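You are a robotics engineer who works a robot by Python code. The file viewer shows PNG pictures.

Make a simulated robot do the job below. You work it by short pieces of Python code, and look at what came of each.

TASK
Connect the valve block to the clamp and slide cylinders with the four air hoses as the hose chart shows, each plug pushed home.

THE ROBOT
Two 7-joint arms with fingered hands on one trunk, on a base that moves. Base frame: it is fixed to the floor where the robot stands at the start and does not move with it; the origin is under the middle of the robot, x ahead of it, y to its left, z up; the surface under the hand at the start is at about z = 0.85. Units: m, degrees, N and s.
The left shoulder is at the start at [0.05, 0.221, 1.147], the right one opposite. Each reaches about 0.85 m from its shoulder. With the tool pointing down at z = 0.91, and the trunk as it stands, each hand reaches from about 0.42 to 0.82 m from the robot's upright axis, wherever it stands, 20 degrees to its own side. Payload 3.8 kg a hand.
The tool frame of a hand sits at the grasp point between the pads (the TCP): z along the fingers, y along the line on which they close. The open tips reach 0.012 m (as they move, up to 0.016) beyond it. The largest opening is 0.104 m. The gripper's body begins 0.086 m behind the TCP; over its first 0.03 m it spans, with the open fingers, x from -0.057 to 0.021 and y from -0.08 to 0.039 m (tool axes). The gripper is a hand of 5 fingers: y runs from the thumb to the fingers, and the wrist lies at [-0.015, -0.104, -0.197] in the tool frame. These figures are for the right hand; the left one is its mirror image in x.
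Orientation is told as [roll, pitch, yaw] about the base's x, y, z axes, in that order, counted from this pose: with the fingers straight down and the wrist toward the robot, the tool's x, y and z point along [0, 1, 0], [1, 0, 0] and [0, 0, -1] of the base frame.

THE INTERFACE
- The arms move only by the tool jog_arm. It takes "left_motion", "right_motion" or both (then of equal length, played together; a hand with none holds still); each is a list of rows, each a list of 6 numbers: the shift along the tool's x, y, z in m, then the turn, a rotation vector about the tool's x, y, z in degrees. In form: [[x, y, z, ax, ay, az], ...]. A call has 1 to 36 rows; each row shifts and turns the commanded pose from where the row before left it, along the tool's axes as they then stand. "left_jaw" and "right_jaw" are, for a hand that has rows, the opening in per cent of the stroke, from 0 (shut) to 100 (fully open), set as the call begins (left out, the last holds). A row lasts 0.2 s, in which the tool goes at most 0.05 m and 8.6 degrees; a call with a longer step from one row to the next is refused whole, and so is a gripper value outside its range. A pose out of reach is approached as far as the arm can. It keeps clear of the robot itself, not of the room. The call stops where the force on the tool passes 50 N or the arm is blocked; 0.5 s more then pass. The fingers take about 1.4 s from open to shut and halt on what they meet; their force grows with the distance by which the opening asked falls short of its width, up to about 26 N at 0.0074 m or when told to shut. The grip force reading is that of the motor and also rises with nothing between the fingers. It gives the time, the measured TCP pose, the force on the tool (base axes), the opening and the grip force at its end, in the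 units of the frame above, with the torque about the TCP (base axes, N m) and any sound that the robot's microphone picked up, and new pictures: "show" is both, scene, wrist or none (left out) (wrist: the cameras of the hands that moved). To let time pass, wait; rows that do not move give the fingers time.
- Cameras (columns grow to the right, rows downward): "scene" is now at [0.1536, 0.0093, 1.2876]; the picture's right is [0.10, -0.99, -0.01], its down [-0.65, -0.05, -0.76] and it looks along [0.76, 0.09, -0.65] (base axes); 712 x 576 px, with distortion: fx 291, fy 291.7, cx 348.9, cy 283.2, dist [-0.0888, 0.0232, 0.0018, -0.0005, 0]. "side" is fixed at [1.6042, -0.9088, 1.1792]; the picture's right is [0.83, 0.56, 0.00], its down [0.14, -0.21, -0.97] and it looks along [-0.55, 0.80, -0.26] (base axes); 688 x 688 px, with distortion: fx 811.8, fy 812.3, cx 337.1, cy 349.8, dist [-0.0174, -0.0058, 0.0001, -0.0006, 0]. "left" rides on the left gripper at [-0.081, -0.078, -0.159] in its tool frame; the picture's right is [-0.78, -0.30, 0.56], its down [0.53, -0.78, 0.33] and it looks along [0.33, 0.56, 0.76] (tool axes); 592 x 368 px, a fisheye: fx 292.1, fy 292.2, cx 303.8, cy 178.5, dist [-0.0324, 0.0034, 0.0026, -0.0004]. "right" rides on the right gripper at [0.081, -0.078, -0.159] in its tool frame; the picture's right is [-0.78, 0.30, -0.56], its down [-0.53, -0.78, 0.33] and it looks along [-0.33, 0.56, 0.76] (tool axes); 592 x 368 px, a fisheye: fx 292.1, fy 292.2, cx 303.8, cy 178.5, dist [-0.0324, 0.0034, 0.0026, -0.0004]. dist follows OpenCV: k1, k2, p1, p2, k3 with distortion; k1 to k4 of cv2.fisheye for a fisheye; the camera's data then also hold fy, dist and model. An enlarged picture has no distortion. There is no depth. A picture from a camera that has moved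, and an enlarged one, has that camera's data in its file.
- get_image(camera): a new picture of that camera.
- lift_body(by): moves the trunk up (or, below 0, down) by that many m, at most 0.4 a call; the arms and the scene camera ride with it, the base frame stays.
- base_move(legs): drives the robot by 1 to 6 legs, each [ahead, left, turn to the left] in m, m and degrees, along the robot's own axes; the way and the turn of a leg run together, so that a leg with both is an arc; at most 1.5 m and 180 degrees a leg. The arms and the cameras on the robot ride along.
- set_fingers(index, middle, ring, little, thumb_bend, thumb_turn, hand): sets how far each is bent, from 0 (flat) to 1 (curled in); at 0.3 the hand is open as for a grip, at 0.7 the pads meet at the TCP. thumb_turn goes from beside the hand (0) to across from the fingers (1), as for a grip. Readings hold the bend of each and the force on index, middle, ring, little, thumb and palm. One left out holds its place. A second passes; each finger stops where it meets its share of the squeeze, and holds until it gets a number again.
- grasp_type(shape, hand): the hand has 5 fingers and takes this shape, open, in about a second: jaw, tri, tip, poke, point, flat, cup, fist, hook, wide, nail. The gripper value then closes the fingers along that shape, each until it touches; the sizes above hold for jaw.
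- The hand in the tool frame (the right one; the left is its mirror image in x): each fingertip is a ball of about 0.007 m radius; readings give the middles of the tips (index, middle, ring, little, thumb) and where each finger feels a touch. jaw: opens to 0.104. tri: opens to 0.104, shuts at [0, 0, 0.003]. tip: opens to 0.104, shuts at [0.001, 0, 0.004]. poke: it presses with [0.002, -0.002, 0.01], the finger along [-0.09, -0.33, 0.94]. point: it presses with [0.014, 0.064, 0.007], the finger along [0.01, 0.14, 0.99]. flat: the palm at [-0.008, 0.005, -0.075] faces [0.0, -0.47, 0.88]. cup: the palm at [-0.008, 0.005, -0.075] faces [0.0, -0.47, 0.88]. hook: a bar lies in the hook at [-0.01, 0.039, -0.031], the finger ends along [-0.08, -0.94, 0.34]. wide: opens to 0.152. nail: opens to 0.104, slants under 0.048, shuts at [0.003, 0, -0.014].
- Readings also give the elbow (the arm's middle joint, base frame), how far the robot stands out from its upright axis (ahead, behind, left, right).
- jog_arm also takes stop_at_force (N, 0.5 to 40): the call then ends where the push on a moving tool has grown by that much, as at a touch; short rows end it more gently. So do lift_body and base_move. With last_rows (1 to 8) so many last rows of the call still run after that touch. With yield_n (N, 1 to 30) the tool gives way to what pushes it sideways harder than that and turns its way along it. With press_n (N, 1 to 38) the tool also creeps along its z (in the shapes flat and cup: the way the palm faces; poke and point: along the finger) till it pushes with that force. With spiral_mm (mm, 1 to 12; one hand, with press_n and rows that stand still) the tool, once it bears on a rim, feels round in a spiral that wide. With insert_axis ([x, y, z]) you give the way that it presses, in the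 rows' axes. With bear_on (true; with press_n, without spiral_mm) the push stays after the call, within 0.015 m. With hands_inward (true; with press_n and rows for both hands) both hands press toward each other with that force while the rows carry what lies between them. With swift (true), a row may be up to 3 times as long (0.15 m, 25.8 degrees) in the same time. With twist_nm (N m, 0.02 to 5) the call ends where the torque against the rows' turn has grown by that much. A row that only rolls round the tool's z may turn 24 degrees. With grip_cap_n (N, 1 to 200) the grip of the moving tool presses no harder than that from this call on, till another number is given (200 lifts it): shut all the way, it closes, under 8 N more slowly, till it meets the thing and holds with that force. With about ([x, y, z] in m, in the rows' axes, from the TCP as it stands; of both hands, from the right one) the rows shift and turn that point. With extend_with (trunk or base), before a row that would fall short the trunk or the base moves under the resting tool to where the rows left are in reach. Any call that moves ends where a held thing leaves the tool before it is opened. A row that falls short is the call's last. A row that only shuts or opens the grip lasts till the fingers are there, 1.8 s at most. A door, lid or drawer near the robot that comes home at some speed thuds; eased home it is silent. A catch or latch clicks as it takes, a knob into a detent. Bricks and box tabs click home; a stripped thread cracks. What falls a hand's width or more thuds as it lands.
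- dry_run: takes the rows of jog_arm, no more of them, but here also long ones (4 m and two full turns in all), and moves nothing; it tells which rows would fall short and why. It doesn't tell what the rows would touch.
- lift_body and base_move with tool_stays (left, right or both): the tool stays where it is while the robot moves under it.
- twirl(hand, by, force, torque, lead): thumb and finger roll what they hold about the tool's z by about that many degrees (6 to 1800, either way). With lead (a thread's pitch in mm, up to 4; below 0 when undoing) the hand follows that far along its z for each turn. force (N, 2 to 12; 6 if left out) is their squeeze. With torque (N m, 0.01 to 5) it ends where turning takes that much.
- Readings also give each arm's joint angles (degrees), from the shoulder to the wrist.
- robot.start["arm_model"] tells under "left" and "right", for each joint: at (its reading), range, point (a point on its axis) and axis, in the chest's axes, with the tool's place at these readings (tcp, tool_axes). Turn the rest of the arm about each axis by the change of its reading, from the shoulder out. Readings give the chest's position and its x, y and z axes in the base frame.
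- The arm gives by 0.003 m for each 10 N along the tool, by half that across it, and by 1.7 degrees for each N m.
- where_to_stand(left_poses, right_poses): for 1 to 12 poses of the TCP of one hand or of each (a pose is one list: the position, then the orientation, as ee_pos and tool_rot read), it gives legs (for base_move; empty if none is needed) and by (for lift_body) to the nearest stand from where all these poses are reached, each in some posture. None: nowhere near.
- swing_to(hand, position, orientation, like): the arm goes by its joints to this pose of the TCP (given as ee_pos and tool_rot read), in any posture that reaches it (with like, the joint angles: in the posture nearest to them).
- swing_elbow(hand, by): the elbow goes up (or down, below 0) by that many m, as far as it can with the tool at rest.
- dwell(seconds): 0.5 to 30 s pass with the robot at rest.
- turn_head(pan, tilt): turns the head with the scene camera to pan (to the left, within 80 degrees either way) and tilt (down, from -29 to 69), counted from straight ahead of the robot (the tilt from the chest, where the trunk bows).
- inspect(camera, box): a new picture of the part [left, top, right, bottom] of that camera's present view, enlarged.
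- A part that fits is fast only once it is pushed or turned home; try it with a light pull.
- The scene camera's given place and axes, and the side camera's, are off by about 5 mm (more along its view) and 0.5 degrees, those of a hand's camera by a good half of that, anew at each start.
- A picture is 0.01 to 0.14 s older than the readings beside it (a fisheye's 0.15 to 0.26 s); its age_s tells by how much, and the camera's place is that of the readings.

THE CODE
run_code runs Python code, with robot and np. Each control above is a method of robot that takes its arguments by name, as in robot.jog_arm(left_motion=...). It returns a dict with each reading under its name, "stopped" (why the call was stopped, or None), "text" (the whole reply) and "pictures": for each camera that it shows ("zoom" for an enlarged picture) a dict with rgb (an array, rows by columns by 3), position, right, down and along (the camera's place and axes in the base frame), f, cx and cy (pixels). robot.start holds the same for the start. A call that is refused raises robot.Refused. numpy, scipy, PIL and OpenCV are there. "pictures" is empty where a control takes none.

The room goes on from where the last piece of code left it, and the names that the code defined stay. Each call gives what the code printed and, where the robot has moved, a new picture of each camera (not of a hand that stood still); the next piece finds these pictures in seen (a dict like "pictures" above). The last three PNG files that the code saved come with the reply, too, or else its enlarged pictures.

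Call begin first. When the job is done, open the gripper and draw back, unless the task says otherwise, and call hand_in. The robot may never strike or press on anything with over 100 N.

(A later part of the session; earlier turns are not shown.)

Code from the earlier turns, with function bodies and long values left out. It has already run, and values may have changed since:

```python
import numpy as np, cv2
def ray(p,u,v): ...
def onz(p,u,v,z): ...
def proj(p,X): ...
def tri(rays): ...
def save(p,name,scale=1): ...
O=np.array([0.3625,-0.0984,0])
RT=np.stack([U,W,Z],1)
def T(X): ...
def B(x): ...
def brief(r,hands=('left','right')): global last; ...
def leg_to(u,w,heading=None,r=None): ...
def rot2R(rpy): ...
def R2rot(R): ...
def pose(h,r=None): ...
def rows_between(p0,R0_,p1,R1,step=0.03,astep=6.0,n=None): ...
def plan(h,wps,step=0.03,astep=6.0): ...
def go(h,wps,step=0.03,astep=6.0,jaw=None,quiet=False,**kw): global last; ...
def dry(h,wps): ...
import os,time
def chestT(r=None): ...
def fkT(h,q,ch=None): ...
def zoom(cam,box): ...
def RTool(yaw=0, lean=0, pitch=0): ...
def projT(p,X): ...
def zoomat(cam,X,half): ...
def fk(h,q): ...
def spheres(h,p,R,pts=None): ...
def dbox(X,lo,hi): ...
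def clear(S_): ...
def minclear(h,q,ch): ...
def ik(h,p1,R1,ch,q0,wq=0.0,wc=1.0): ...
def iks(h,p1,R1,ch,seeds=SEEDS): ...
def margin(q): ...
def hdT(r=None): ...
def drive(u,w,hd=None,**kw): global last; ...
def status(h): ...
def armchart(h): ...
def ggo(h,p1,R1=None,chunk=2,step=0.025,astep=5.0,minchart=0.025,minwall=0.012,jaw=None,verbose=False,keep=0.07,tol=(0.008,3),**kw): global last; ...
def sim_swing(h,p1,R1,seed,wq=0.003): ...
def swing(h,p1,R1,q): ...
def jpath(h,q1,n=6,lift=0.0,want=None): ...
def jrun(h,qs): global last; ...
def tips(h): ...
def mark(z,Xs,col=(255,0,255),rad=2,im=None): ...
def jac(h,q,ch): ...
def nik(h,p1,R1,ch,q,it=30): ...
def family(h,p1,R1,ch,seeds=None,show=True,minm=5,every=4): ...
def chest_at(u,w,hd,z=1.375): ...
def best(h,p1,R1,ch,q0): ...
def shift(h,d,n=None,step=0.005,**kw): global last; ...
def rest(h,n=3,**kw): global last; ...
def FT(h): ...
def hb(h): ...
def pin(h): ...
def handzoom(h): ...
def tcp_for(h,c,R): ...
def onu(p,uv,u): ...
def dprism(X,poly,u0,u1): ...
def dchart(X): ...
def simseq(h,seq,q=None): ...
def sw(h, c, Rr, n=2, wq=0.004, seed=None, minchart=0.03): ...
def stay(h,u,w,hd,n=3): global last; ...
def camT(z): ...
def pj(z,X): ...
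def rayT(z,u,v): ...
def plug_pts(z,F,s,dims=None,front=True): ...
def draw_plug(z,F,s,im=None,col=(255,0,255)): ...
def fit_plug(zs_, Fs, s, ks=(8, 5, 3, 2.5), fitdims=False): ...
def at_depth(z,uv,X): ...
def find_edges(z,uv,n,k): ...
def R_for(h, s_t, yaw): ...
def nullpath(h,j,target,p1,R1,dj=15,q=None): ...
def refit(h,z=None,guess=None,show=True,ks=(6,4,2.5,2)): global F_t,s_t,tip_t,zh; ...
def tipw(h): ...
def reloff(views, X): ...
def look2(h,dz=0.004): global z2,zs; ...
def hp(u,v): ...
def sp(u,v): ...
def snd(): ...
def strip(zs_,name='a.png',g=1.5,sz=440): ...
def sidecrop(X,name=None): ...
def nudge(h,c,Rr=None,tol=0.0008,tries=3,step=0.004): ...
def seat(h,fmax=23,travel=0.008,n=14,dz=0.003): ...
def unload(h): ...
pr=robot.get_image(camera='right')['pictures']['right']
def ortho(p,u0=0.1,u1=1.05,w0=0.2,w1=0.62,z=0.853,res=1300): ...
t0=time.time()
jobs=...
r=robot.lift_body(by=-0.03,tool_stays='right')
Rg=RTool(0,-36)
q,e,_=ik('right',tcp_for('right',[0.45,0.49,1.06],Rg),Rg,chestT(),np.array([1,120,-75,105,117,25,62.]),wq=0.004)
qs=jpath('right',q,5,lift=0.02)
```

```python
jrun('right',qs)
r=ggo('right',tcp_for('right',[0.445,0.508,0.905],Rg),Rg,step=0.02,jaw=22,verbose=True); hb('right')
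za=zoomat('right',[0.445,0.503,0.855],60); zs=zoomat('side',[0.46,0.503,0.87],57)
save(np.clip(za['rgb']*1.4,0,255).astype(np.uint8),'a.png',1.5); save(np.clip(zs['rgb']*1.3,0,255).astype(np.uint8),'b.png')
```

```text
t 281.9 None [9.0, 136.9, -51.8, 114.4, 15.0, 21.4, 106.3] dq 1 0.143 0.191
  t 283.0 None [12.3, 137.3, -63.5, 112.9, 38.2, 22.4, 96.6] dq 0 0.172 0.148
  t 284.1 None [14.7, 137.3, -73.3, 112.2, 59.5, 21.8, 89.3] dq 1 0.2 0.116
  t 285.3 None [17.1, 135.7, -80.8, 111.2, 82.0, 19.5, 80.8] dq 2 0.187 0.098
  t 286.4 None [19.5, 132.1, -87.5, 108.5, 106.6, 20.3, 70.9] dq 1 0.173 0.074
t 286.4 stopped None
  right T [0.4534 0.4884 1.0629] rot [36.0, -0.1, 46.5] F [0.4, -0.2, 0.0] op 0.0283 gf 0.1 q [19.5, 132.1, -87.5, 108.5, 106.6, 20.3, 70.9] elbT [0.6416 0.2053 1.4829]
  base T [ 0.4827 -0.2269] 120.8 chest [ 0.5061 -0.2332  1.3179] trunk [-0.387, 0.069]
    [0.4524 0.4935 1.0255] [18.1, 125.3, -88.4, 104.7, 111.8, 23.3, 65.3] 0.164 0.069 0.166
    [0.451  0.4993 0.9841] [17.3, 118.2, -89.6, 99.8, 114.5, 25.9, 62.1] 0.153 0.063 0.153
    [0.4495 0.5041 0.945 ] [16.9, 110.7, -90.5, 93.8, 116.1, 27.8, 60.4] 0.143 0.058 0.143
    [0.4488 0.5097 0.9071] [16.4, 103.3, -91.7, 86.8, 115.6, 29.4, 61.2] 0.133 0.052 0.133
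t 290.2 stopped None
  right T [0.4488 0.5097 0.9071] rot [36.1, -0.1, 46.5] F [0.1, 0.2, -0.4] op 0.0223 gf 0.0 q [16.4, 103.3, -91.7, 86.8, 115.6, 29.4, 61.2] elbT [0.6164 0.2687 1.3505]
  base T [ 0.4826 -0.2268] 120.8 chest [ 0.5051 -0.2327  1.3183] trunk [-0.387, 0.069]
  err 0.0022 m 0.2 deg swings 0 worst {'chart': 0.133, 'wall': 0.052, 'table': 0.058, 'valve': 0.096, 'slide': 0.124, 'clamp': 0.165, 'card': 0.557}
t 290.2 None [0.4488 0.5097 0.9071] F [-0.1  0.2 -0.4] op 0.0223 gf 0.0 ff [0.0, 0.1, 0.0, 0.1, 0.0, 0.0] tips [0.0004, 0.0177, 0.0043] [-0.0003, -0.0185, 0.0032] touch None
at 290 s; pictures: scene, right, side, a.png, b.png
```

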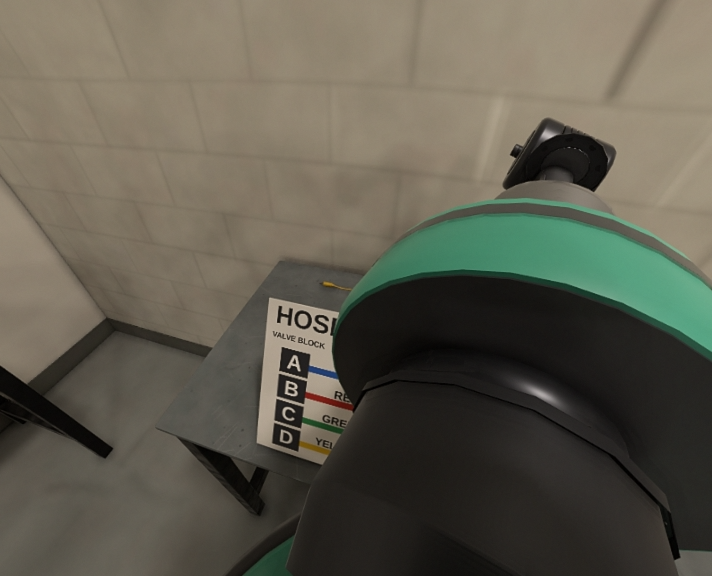

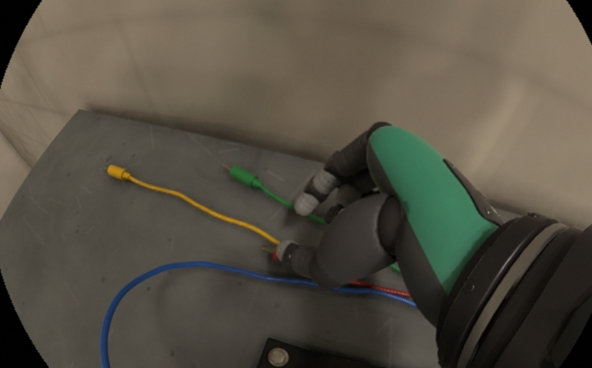

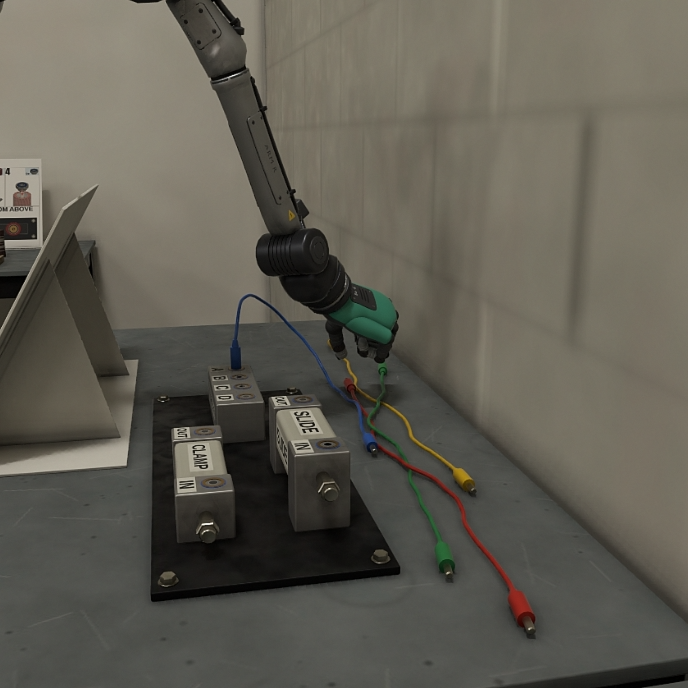

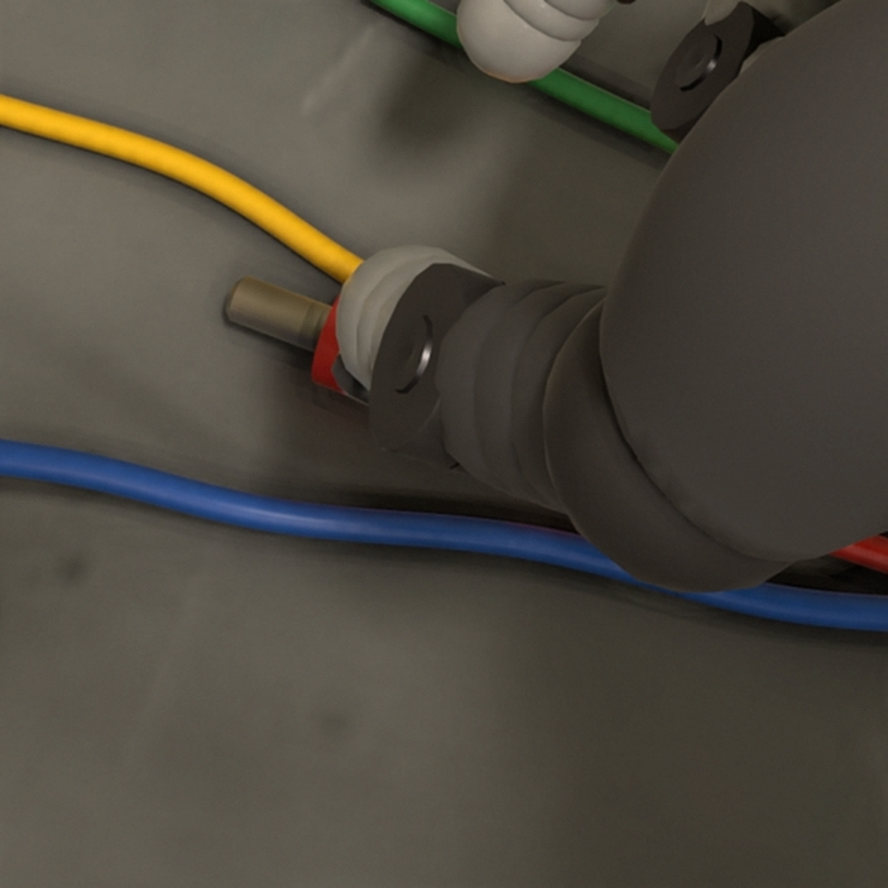

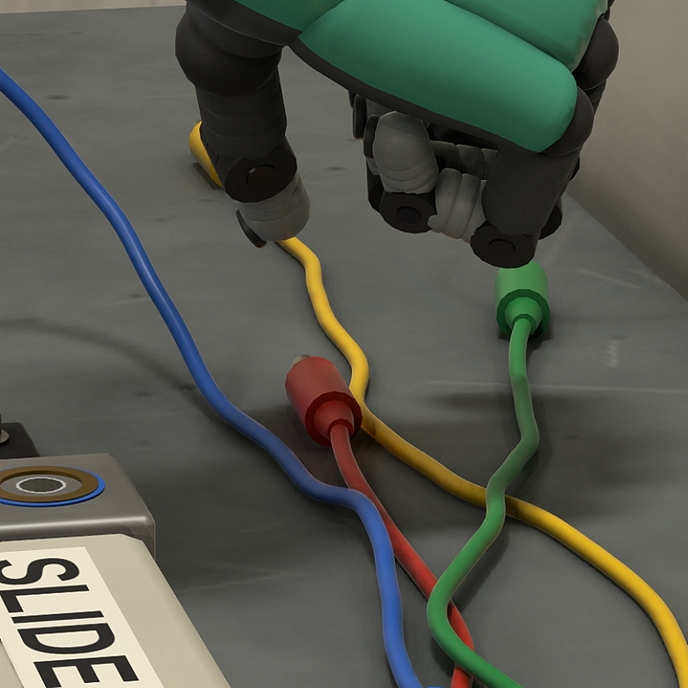

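```python
a_=T(onz(za,232/1.5,300/1.5,0.8552)); b_=T(onz(za,328/1.5,337/1.5,0.8552)); print(a_,b_,np.degrees(np.arctan2(*(b_-a_)[1::-1])))
print('blue',T(onz(za,400/1.5,530/1.5,0.853)),'yellow',T(onz(za,350/1.5,270/1.5,0.851)))
cen=b_+(b_-a_)/np.linalg.norm(b_-a_)*0.015
r=rest('right',3,right_jaw=19)
print(nudge('right',np.array([cen[0],cen[1]-0.002,0.877]),Rg,step=0.008)); hb('right')
za=handzoom('right'); zs=zoomat('side',[0.45,0.503,0.865],57)
save(np.clip(za['rgb']*1.4,0,255).astype(np.uint8),'a.png',1.5); save(np.clip(zs['rgb']*1.3,0,255).astype(np.uint8),'b.png')
```

```text
[0.414  0.5073 0.8552] [0.4273 0.5063 0.8552] -4.296855148908211
blue [0.4434 0.4872 0.853 ] yellow [0.426 0.517 0.851]
[-0.0008  0.0009 -0.0008]
t 294.8 None [0.444  0.5041 0.8787] F [-0.5 -0.5  0. ] op 0.0199 gf 0.1 ff [0.1, 0.0, 0.0, 0.0, 0.0, 0.0] tips [-0.0002, 0.0168, 0.0038] [-0.0002, -0.0181, 0.0029] touch None
at 295 s; pictures: scene, right, side, a.png, b.png
```

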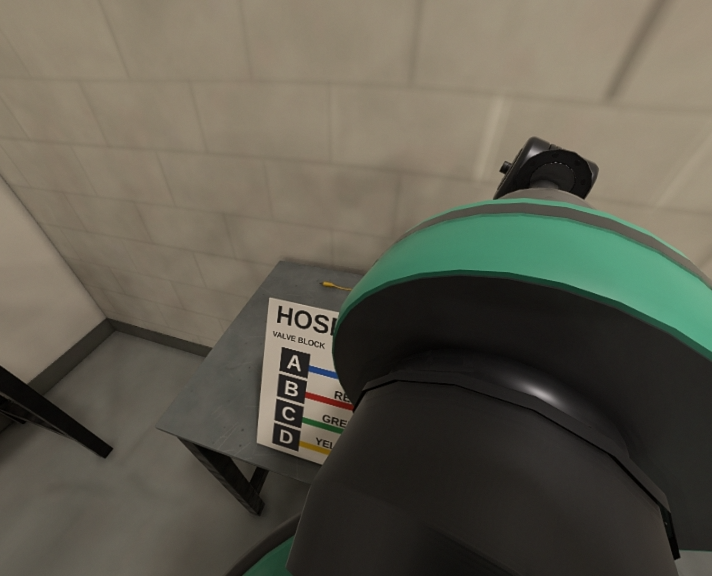

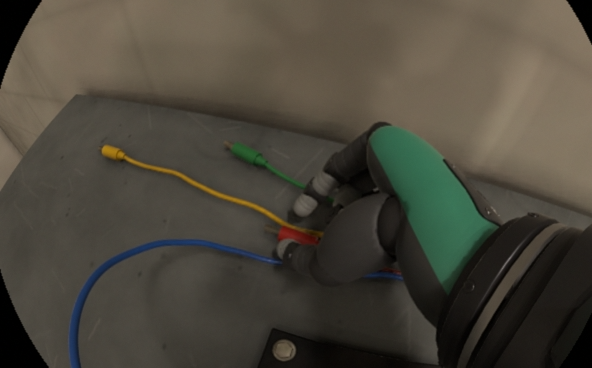

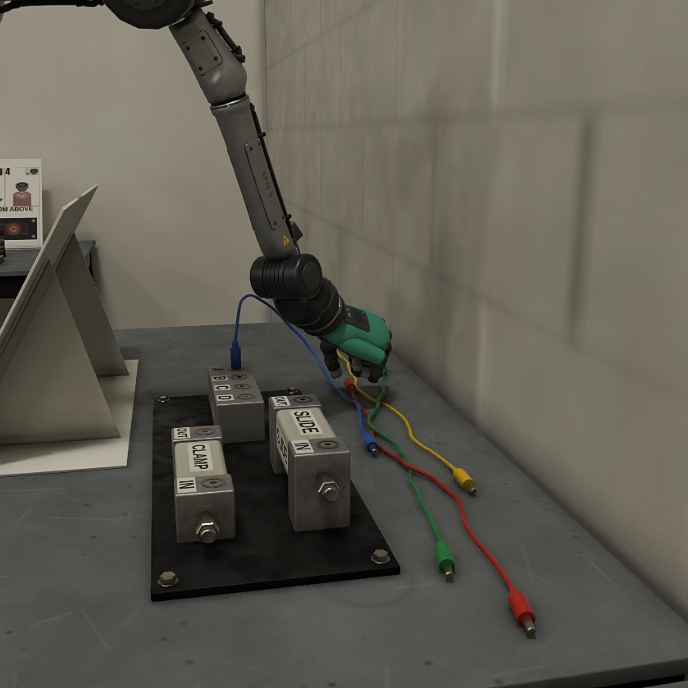

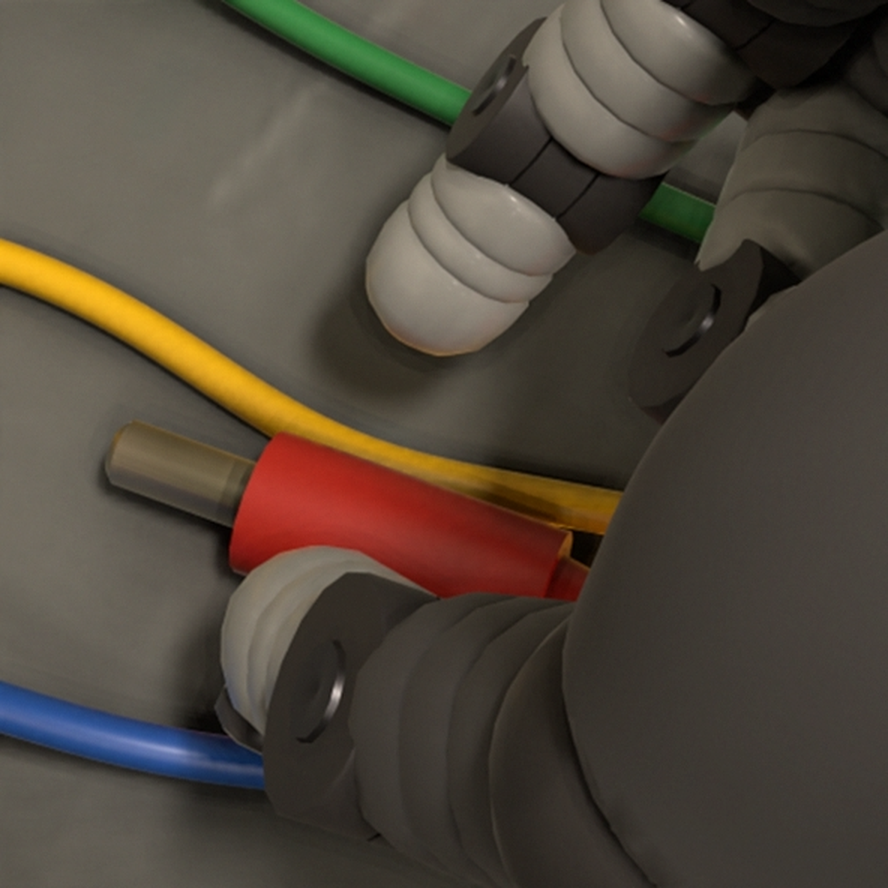

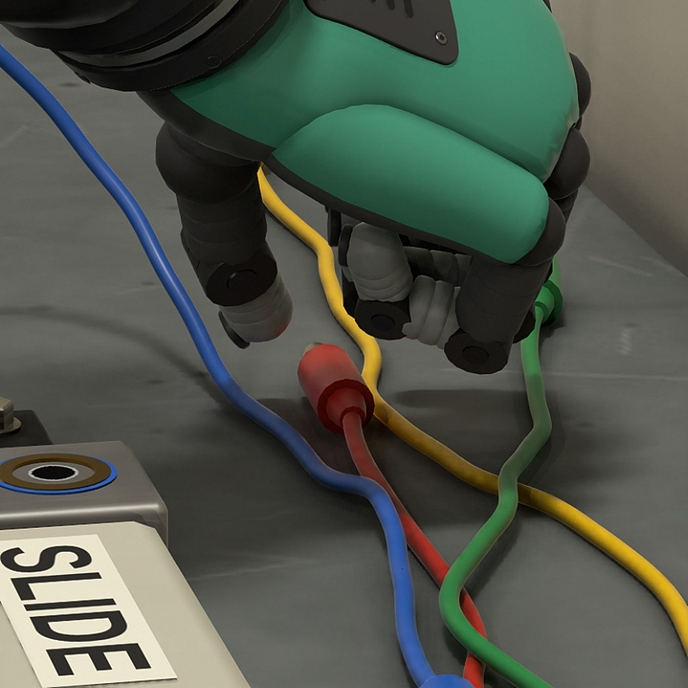

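```python
r=shift('right',[0,0,0.008],n=2)
r=rest('right',4,right_jaw=5,grip_cap_n=12)
Rs=RTool(0,-22)
print(nudge('right',np.array([0.399,0.505,0.882]),Rs,step=0.008,tries=2)); hb('right')
r=shift('right',[0,0,-0.03],step=0.002,stop_at_force=2.0); hb('right')
r=shift('right',[0,0,0.0005],n=1)
za=robot.get_image(camera='right')['pictures']['right']
for j in (20,35,50): r=rest('right',3,right_jaw=j)
hb('right')
zb=robot.get_image(camera='right')['pictures']['right']
r=shift('right',[0,0,0.03],n=4)
zc_=robot.get_image(camera='right')['pictures']['right']
save(np.hstack([cv2.resize(z['rgb'][130:330,200:420],None,fx=2,fy=2,interpolation=cv2.INTER_CUBIC) for z in (za,zb,zc_)]),'a.png')
zs=zoomat('side',[0.45,0.503,0.865],57); save(np.clip(zs['rgb']*1.3,0,255).astype(np.uint8),'b.png')
```

```text
[ 0.0016 -0.0006 -0.002 ]
t 300.7 None [0.4024 0.5044 0.8831] F [ 0.1 -0.4  0.4] op 0.0041 gf 0.1 ff [0.1, 0.0, 0.0, 0.1, 0.0, 0.0] tips [0.0005, 0.0087, 0.0044] [-0.0007, -0.0095, 0.0026] touch None
t 303.7 stopped in row 12 (right hand): the force on the tool changed by as much as was asked; the commanded pose now lies on the row's line, as far along as the tool got [0.4032 0.5038 0.8621] F [-0.1 -0.5  0.2] op 0.0042 gf 0.1 ff [0.0, 0.0, 0.1, 0.0, 0.7, 0.0] tips [0.0005, 0.0087, 0.0044] [0.0001, -0.0104, 0.003] touch [None, None, None, None, [-0.0059, -0.0127, 0.0113]]
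t 307.8 None [0.4018 0.5037 0.8625] F [-0.4 -1.1 -0.5] op 0.0493 gf 0.0 ff [0.1, 0.1, 0.0, 0.1, 0.0, 0.0] tips [-0.0001, 0.0319, 0.0044] [-0.0006, -0.0338, 0.0032] touch None
at 309 s; pictures: scene, right, side, a.png, b.png
```

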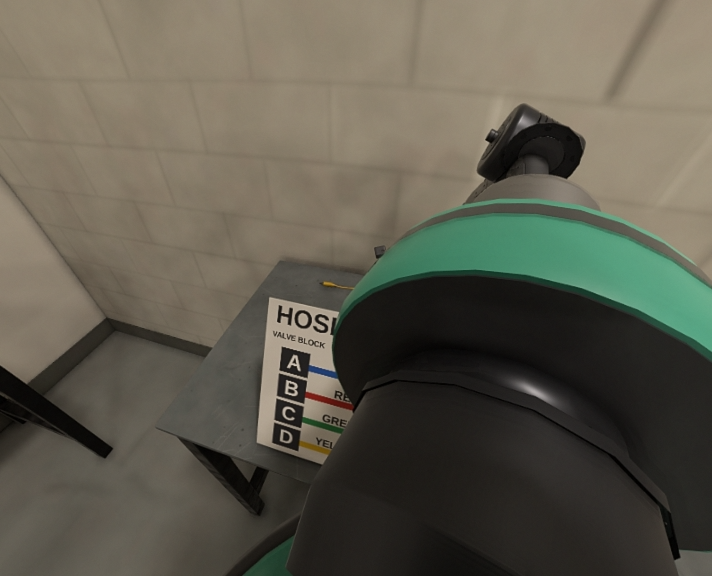

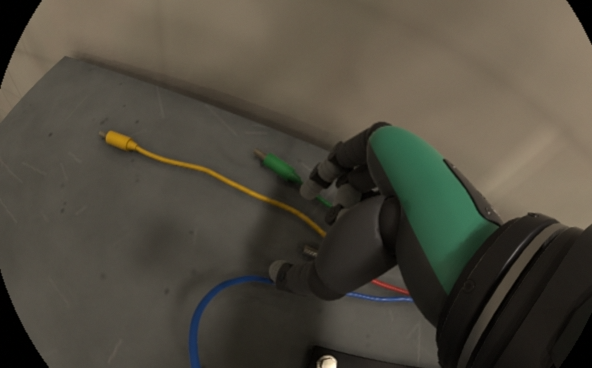

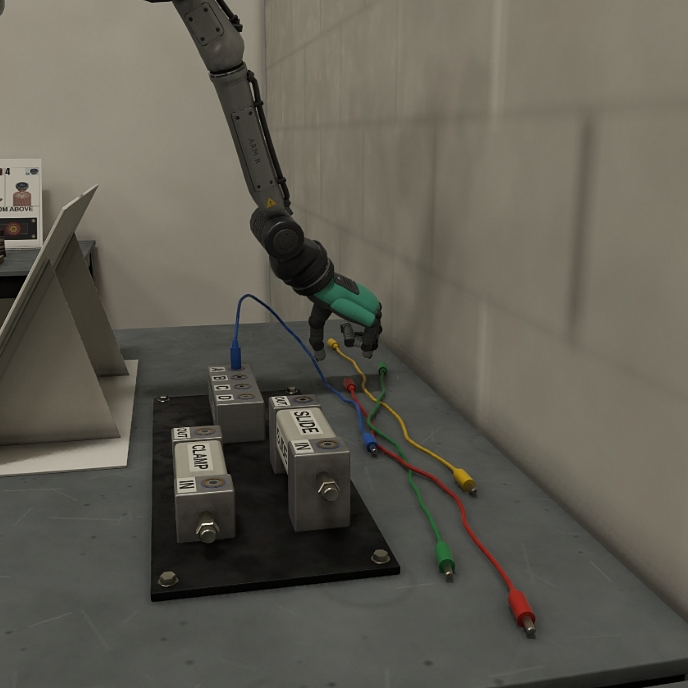

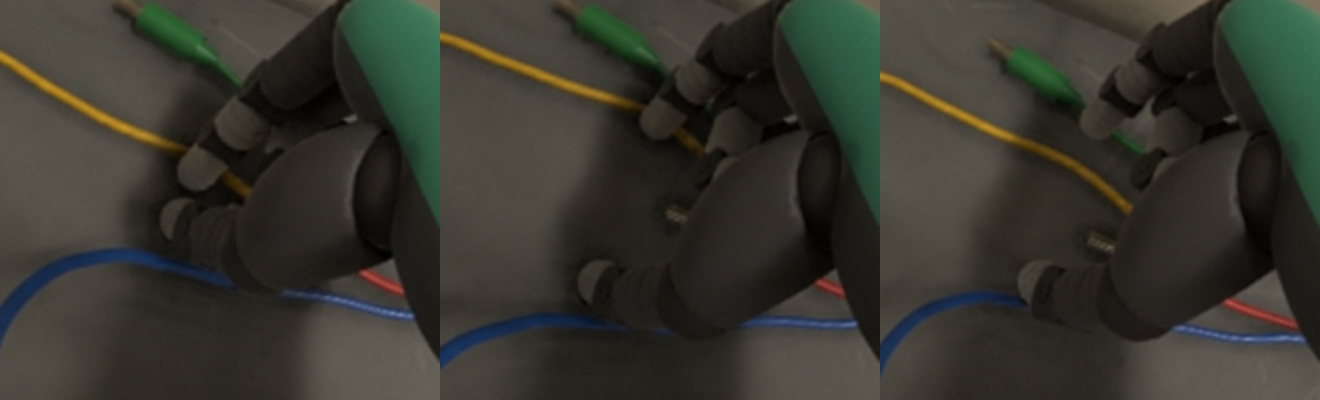

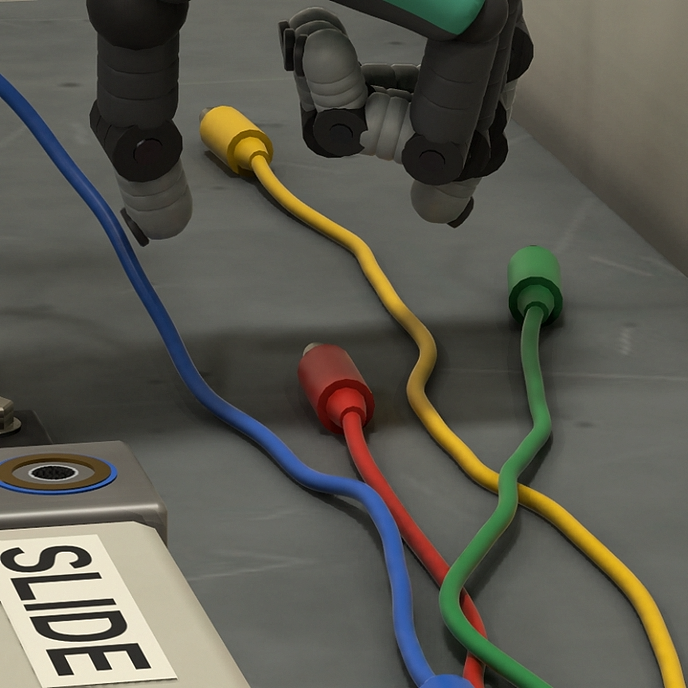

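```python
r=rest('right',5,right_jaw=16)
Rg=RTool(-3,-37)
print(nudge('right',np.array([cen[0]+0.001,cen[1]-0.001,0.882]),Rg,step=0.008,tries=1))
print(nudge('right',np.array([cen[0]+0.001,cen[1]-0.001,0.870]),Rg,step=0.006,tries=2)); hb('right')
za=handzoom('right'); zs=zoomat('side',[0.45,0.503,0.865],57); strip([za,zs],sz=592,g=1.4)
```

```text
[-0.0018  0.0008 -0.0011]
[-0.0016 -0.0002  0.0007]
t 315.4 None [0.4442 0.5038 0.8732] F [-0.5  0.1  0. ] op 0.0157 gf 0.0 ff [0.0, 0.2, 0.0, 0.0, 0.0, 0.1] tips [0.0015, 0.0152, 0.0039] [-0.0003, -0.016, 0.0025] touch None
at 315 s; pictures: scene, right, side, a.png
```

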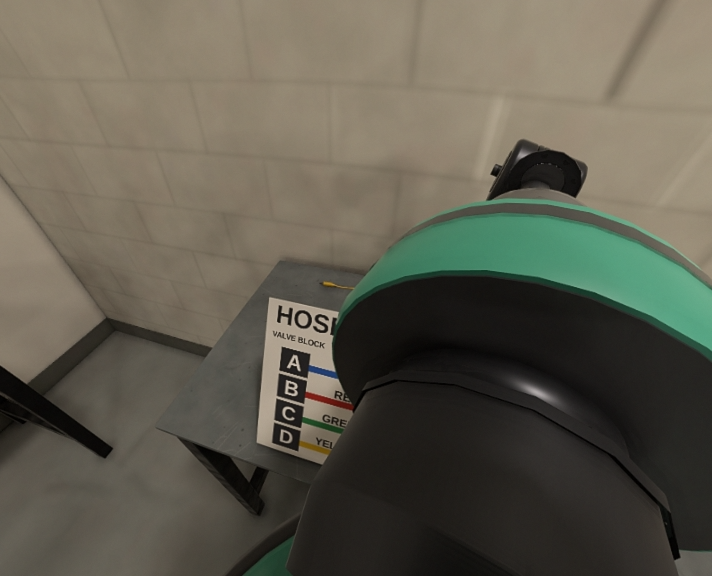

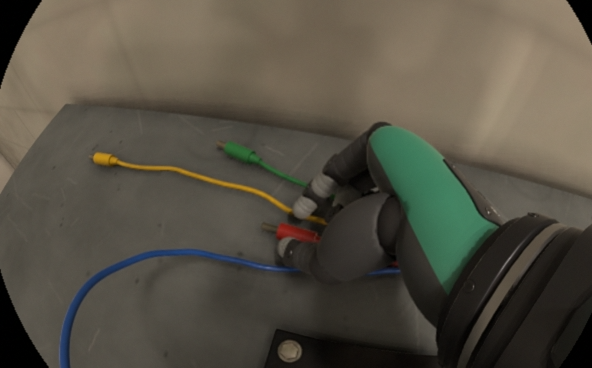

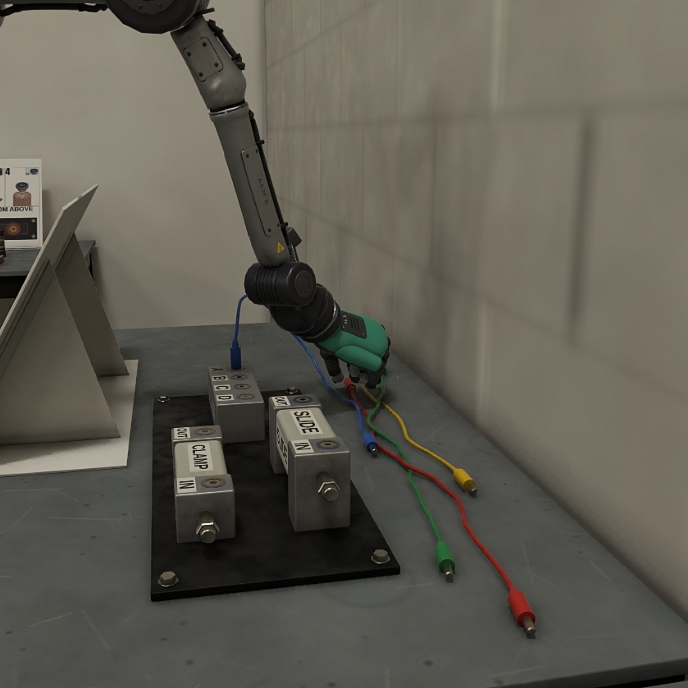

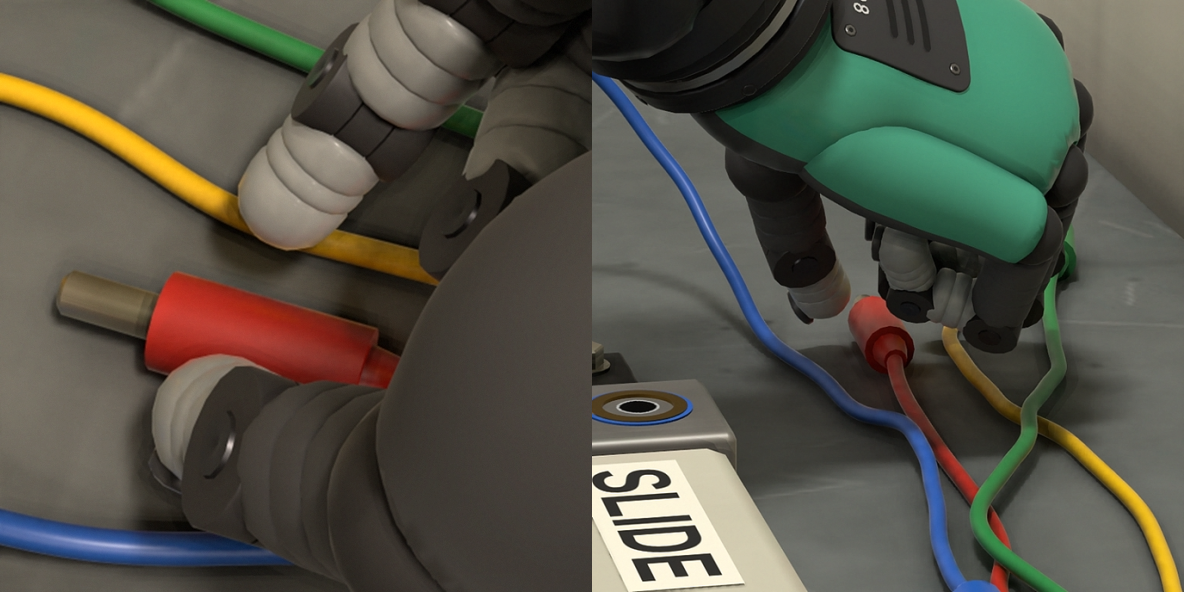

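```python
r=shift('right',[0.001,0.0005,-0.02],step=0.002,stop_at_force=3.0); hb('right')
r=shift('right',[0,0,-0.002],n=2); r=rest('right',2); hb('right')
za=handzoom('right')
r=rest('right',6,right_jaw=0,grip_cap_n=12); hb('right')
r=rest('right',4); hb('right')
zb=handzoom('right'); zs=zoomat('side',[0.45,0.503,0.865],57); strip([za,zb,zs],g=1.4)
```

```text
t 317.5 stopped in row 8 (right hand): the force on the tool changed by as much as was asked; the commanded pose now lies on the row's line, as far along as the tool got [0.4451 0.5047 0.8632] F [-0.2 -0.8  1.4] op 0.0152 gf 0.0 ff [0.1, 0.1, 0.0, 0.1, 0.0, 0.0] tips [0.0015, 0.0152, 0.0039] [-0.0004, -0.0173, 0.0027] touch None
t 318.9 None [0.4452 0.5043 0.863 ] F [-1.7 -0.1  4.8] op 0.0166 gf 0.0 ff [0.0, 0.1, 0.0, 0.0, 0.2, 0.0] tips [-0.0001, 0.0144, 0.0045] [-0.0004, -0.0173, 0.0027] touch None
t 320.7 None [0.4465 0.5047 0.8623] F [-0.3 -0.1  5.5] op 0.0041 gf 11.9 ff [12.5, 0.1, 0.1, 0.0, 13.2, 0.0] tips [0.0013, 0.0094, 0.0037] [0.0004, -0.0115, 0.0029] touch [[-0.0001, 0.0051, 0.0058], None, None, None, [-0.0003, -0.0074, 0.0052]]
t 321.6 None [0.4465 0.5044 0.8621] F [-0.9 -0.7  4.5] op 0.0045 gf 12.3 ff [12.4, 0.0, 0.0, 0.0, 13.0, 0.1] tips [0.0013, 0.0094, 0.0037] [0.0004, -0.0115, 0.0029] touch [[0.0, 0.0058, 0.0051], None, None, None, [-0.0002, -0.0061, 0.0047]]
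at 322 s; pictures: scene, right, side, a.png
```

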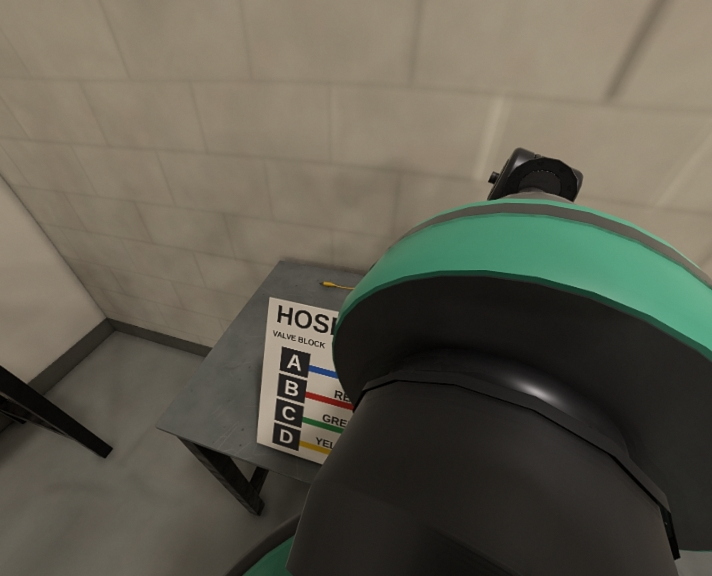

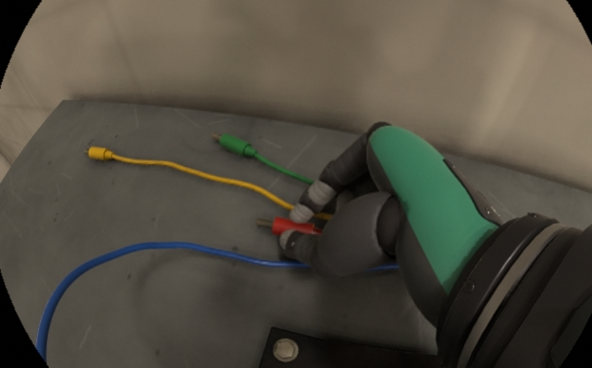

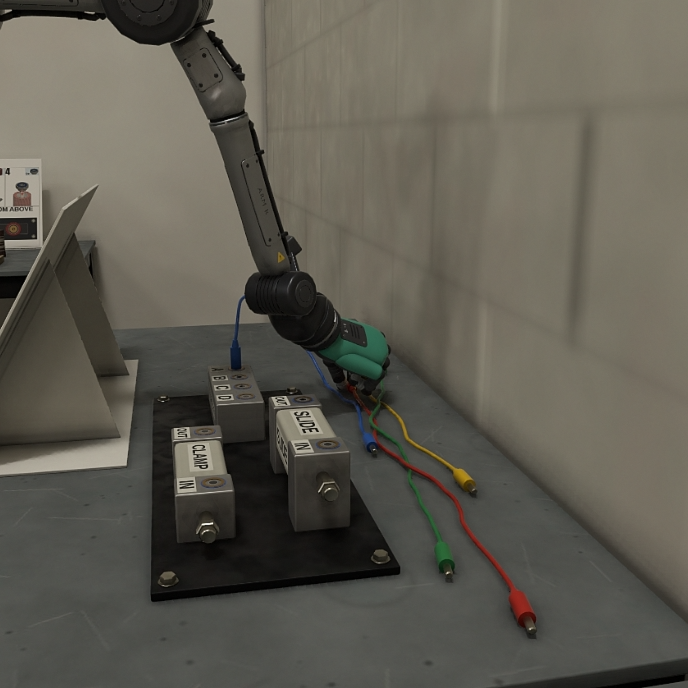

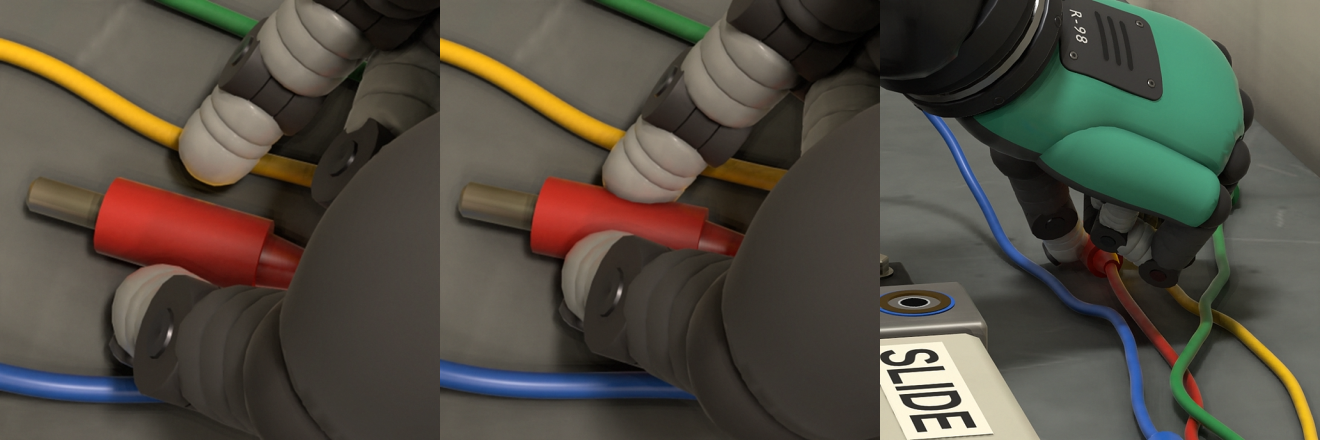

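```python
r=rest('right',4,right_jaw=16)
r=shift('right',[0,0,0.005],n=2); r=rest('right',2); hb('right')
c=pin('right'); Rg=RTool(-5,-32)
print(nudge('right',np.array([c[0],c[1],0.865]),Rg,tries=1))
r=shift('right',[0,0,-0.012],step=0.0015,stop_at_force=3.0); hb('right')
r=shift('right',[0,0,-0.002],n=2); r=rest('right',2); hb('right')
r=rest('right',8,right_jaw=0,grip_cap_n=7); hb('right')
r=rest('right',4,grip_cap_n=12); hb('right')
zb=handzoom('right'); zs=zoomat('side',[0.45,0.503,0.865],57); strip([zb,zs],g=1.4,sz=592)
```

```text
t 325.9 None [0.4467 0.5026 0.8656] F [-0.2 -0.4  0.1] op 0.0189 gf 0.1 ff [0.0, 0.0, 0.0, 0.1, 0.0, 0.0] tips [0.0, 0.0163, 0.0037] [0.0012, -0.017, 0.0036] touch None
[-0.0013  0.0005 -0.0002]
t 329.2 stopped in row 6 (right hand): the force on the tool changed by as much as was asked; the commanded pose now lies on the row's line, as far along as the tool got [0.4469 0.5049 0.8633] F [0.8 0.5 1.9] op 0.0157 gf 0.1 ff [0.0, 0.1, 0.0, 0.0, 0.0, 0.0] tips [0.0012, 0.015, 0.004] [0.0012, -0.017, 0.0036] touch None
t 330.3 None [0.4463 0.5036 0.8638] F [ 0.5 -0.2  3.9] op 0.0169 gf 0.0 ff [0.0, 0.1, 0.0, 0.0, 0.0, 0.0] tips [0.0002, 0.015, 0.0041] [0.0012, -0.017, 0.0036] touch None
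t 332.7 None [0.4449 0.5039 0.8625] F [ 0.2 -1.8  2.4] op 0.008 gf 6.8 ff [6.2, 0.1, 0.0, 0.0, 7.6, 0.0] tips [0.0008, 0.0108, 0.0041] [0.0006, -0.0122, 0.0028] touch [[0.0003, 0.0061, 0.0049], None, None, None, [-0.0007, -0.0069, 0.0054]]
t 333.6 None [0.445  0.504  0.8625] F [ 0.5 -0.6  2.1] op 0.0074 gf 12.0 ff [9.4, 0.0, 0.1, 0.0, 11.0, 0.0] tips [0.0021, 0.0103, 0.0039] [0.0007, -0.0112, 0.0034] touch [[0.0004, 0.0057, 0.0056], None, None, None, [0.0002, -0.007, 0.0052]]
at 334 s; pictures: scene, right, side, a.png
```

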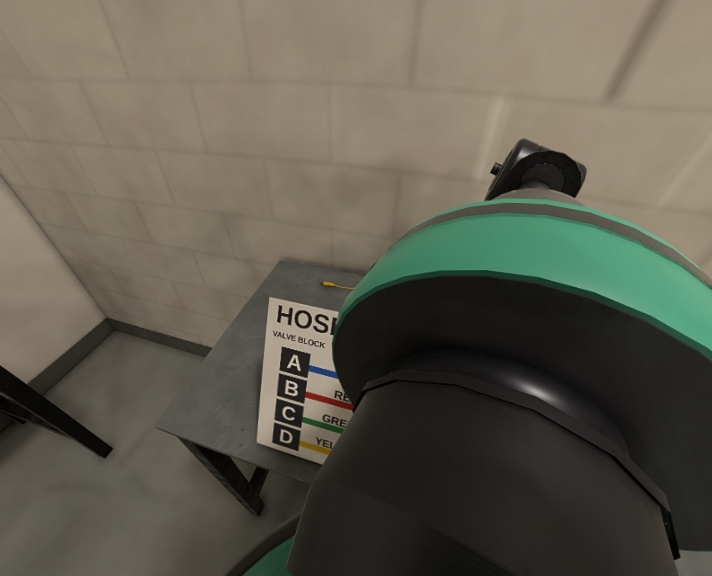

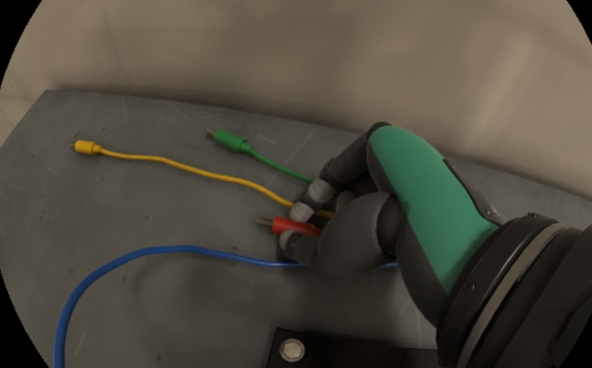

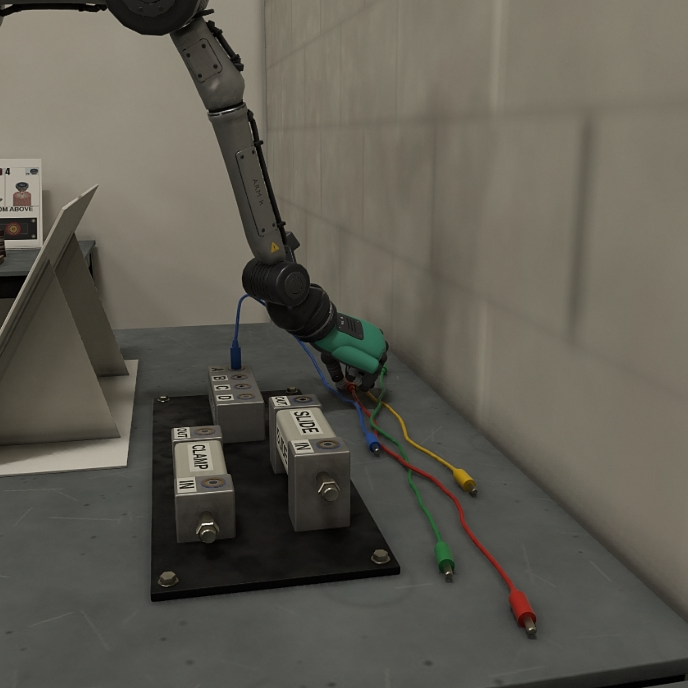

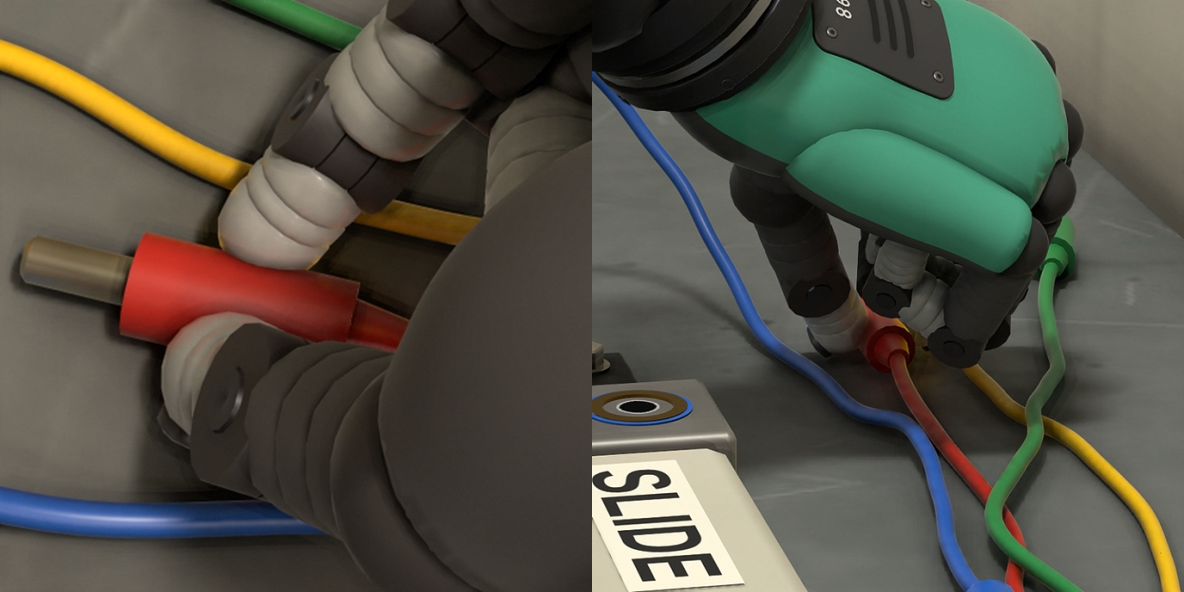

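```python
r=rest('right',3,grip_cap_n=10)
r=shift('right',[0,0,0.009],n=4); r=rest('right',4); hb('right'); za=handzoom('right')
r=shift('right',[0,0,0.02],n=4); r=rest('right',6); hb('right'); zb=handzoom('right')
zs=zoomat('side',pin('right'),57); strip([za,zb,zs],g=1.4)
```

```text
t 336.4 None [0.4462 0.5031 0.8688] F [-0.2 -0.1 -0.3] op 0.0067 gf 4.6 ff [4.0, 0.0, 0.1, 0.0, 3.9, 0.1] tips [0.0003, 0.0109, 0.0037] [0.0007, -0.0122, 0.0025] touch [[-0.0009, 0.0061, 0.0062], None, None, None, [-0.0003, -0.0059, 0.0052]]
t 338.8 None [0.4462 0.5022 0.8889] F [-0.2  0.1 -1.1] op 0.0067 gf 4.5 ff [3.9, 0.1, 0.0, 0.0, 3.9, 0.0] tips [0.0003, 0.0109, 0.0037] [0.0007, -0.0122, 0.0025] touch [[0.0, 0.0052, 0.0061], None, None, None, [-0.0002, -0.0063, 0.0052]]
at 339 s; pictures: scene, right, side, a.png
```

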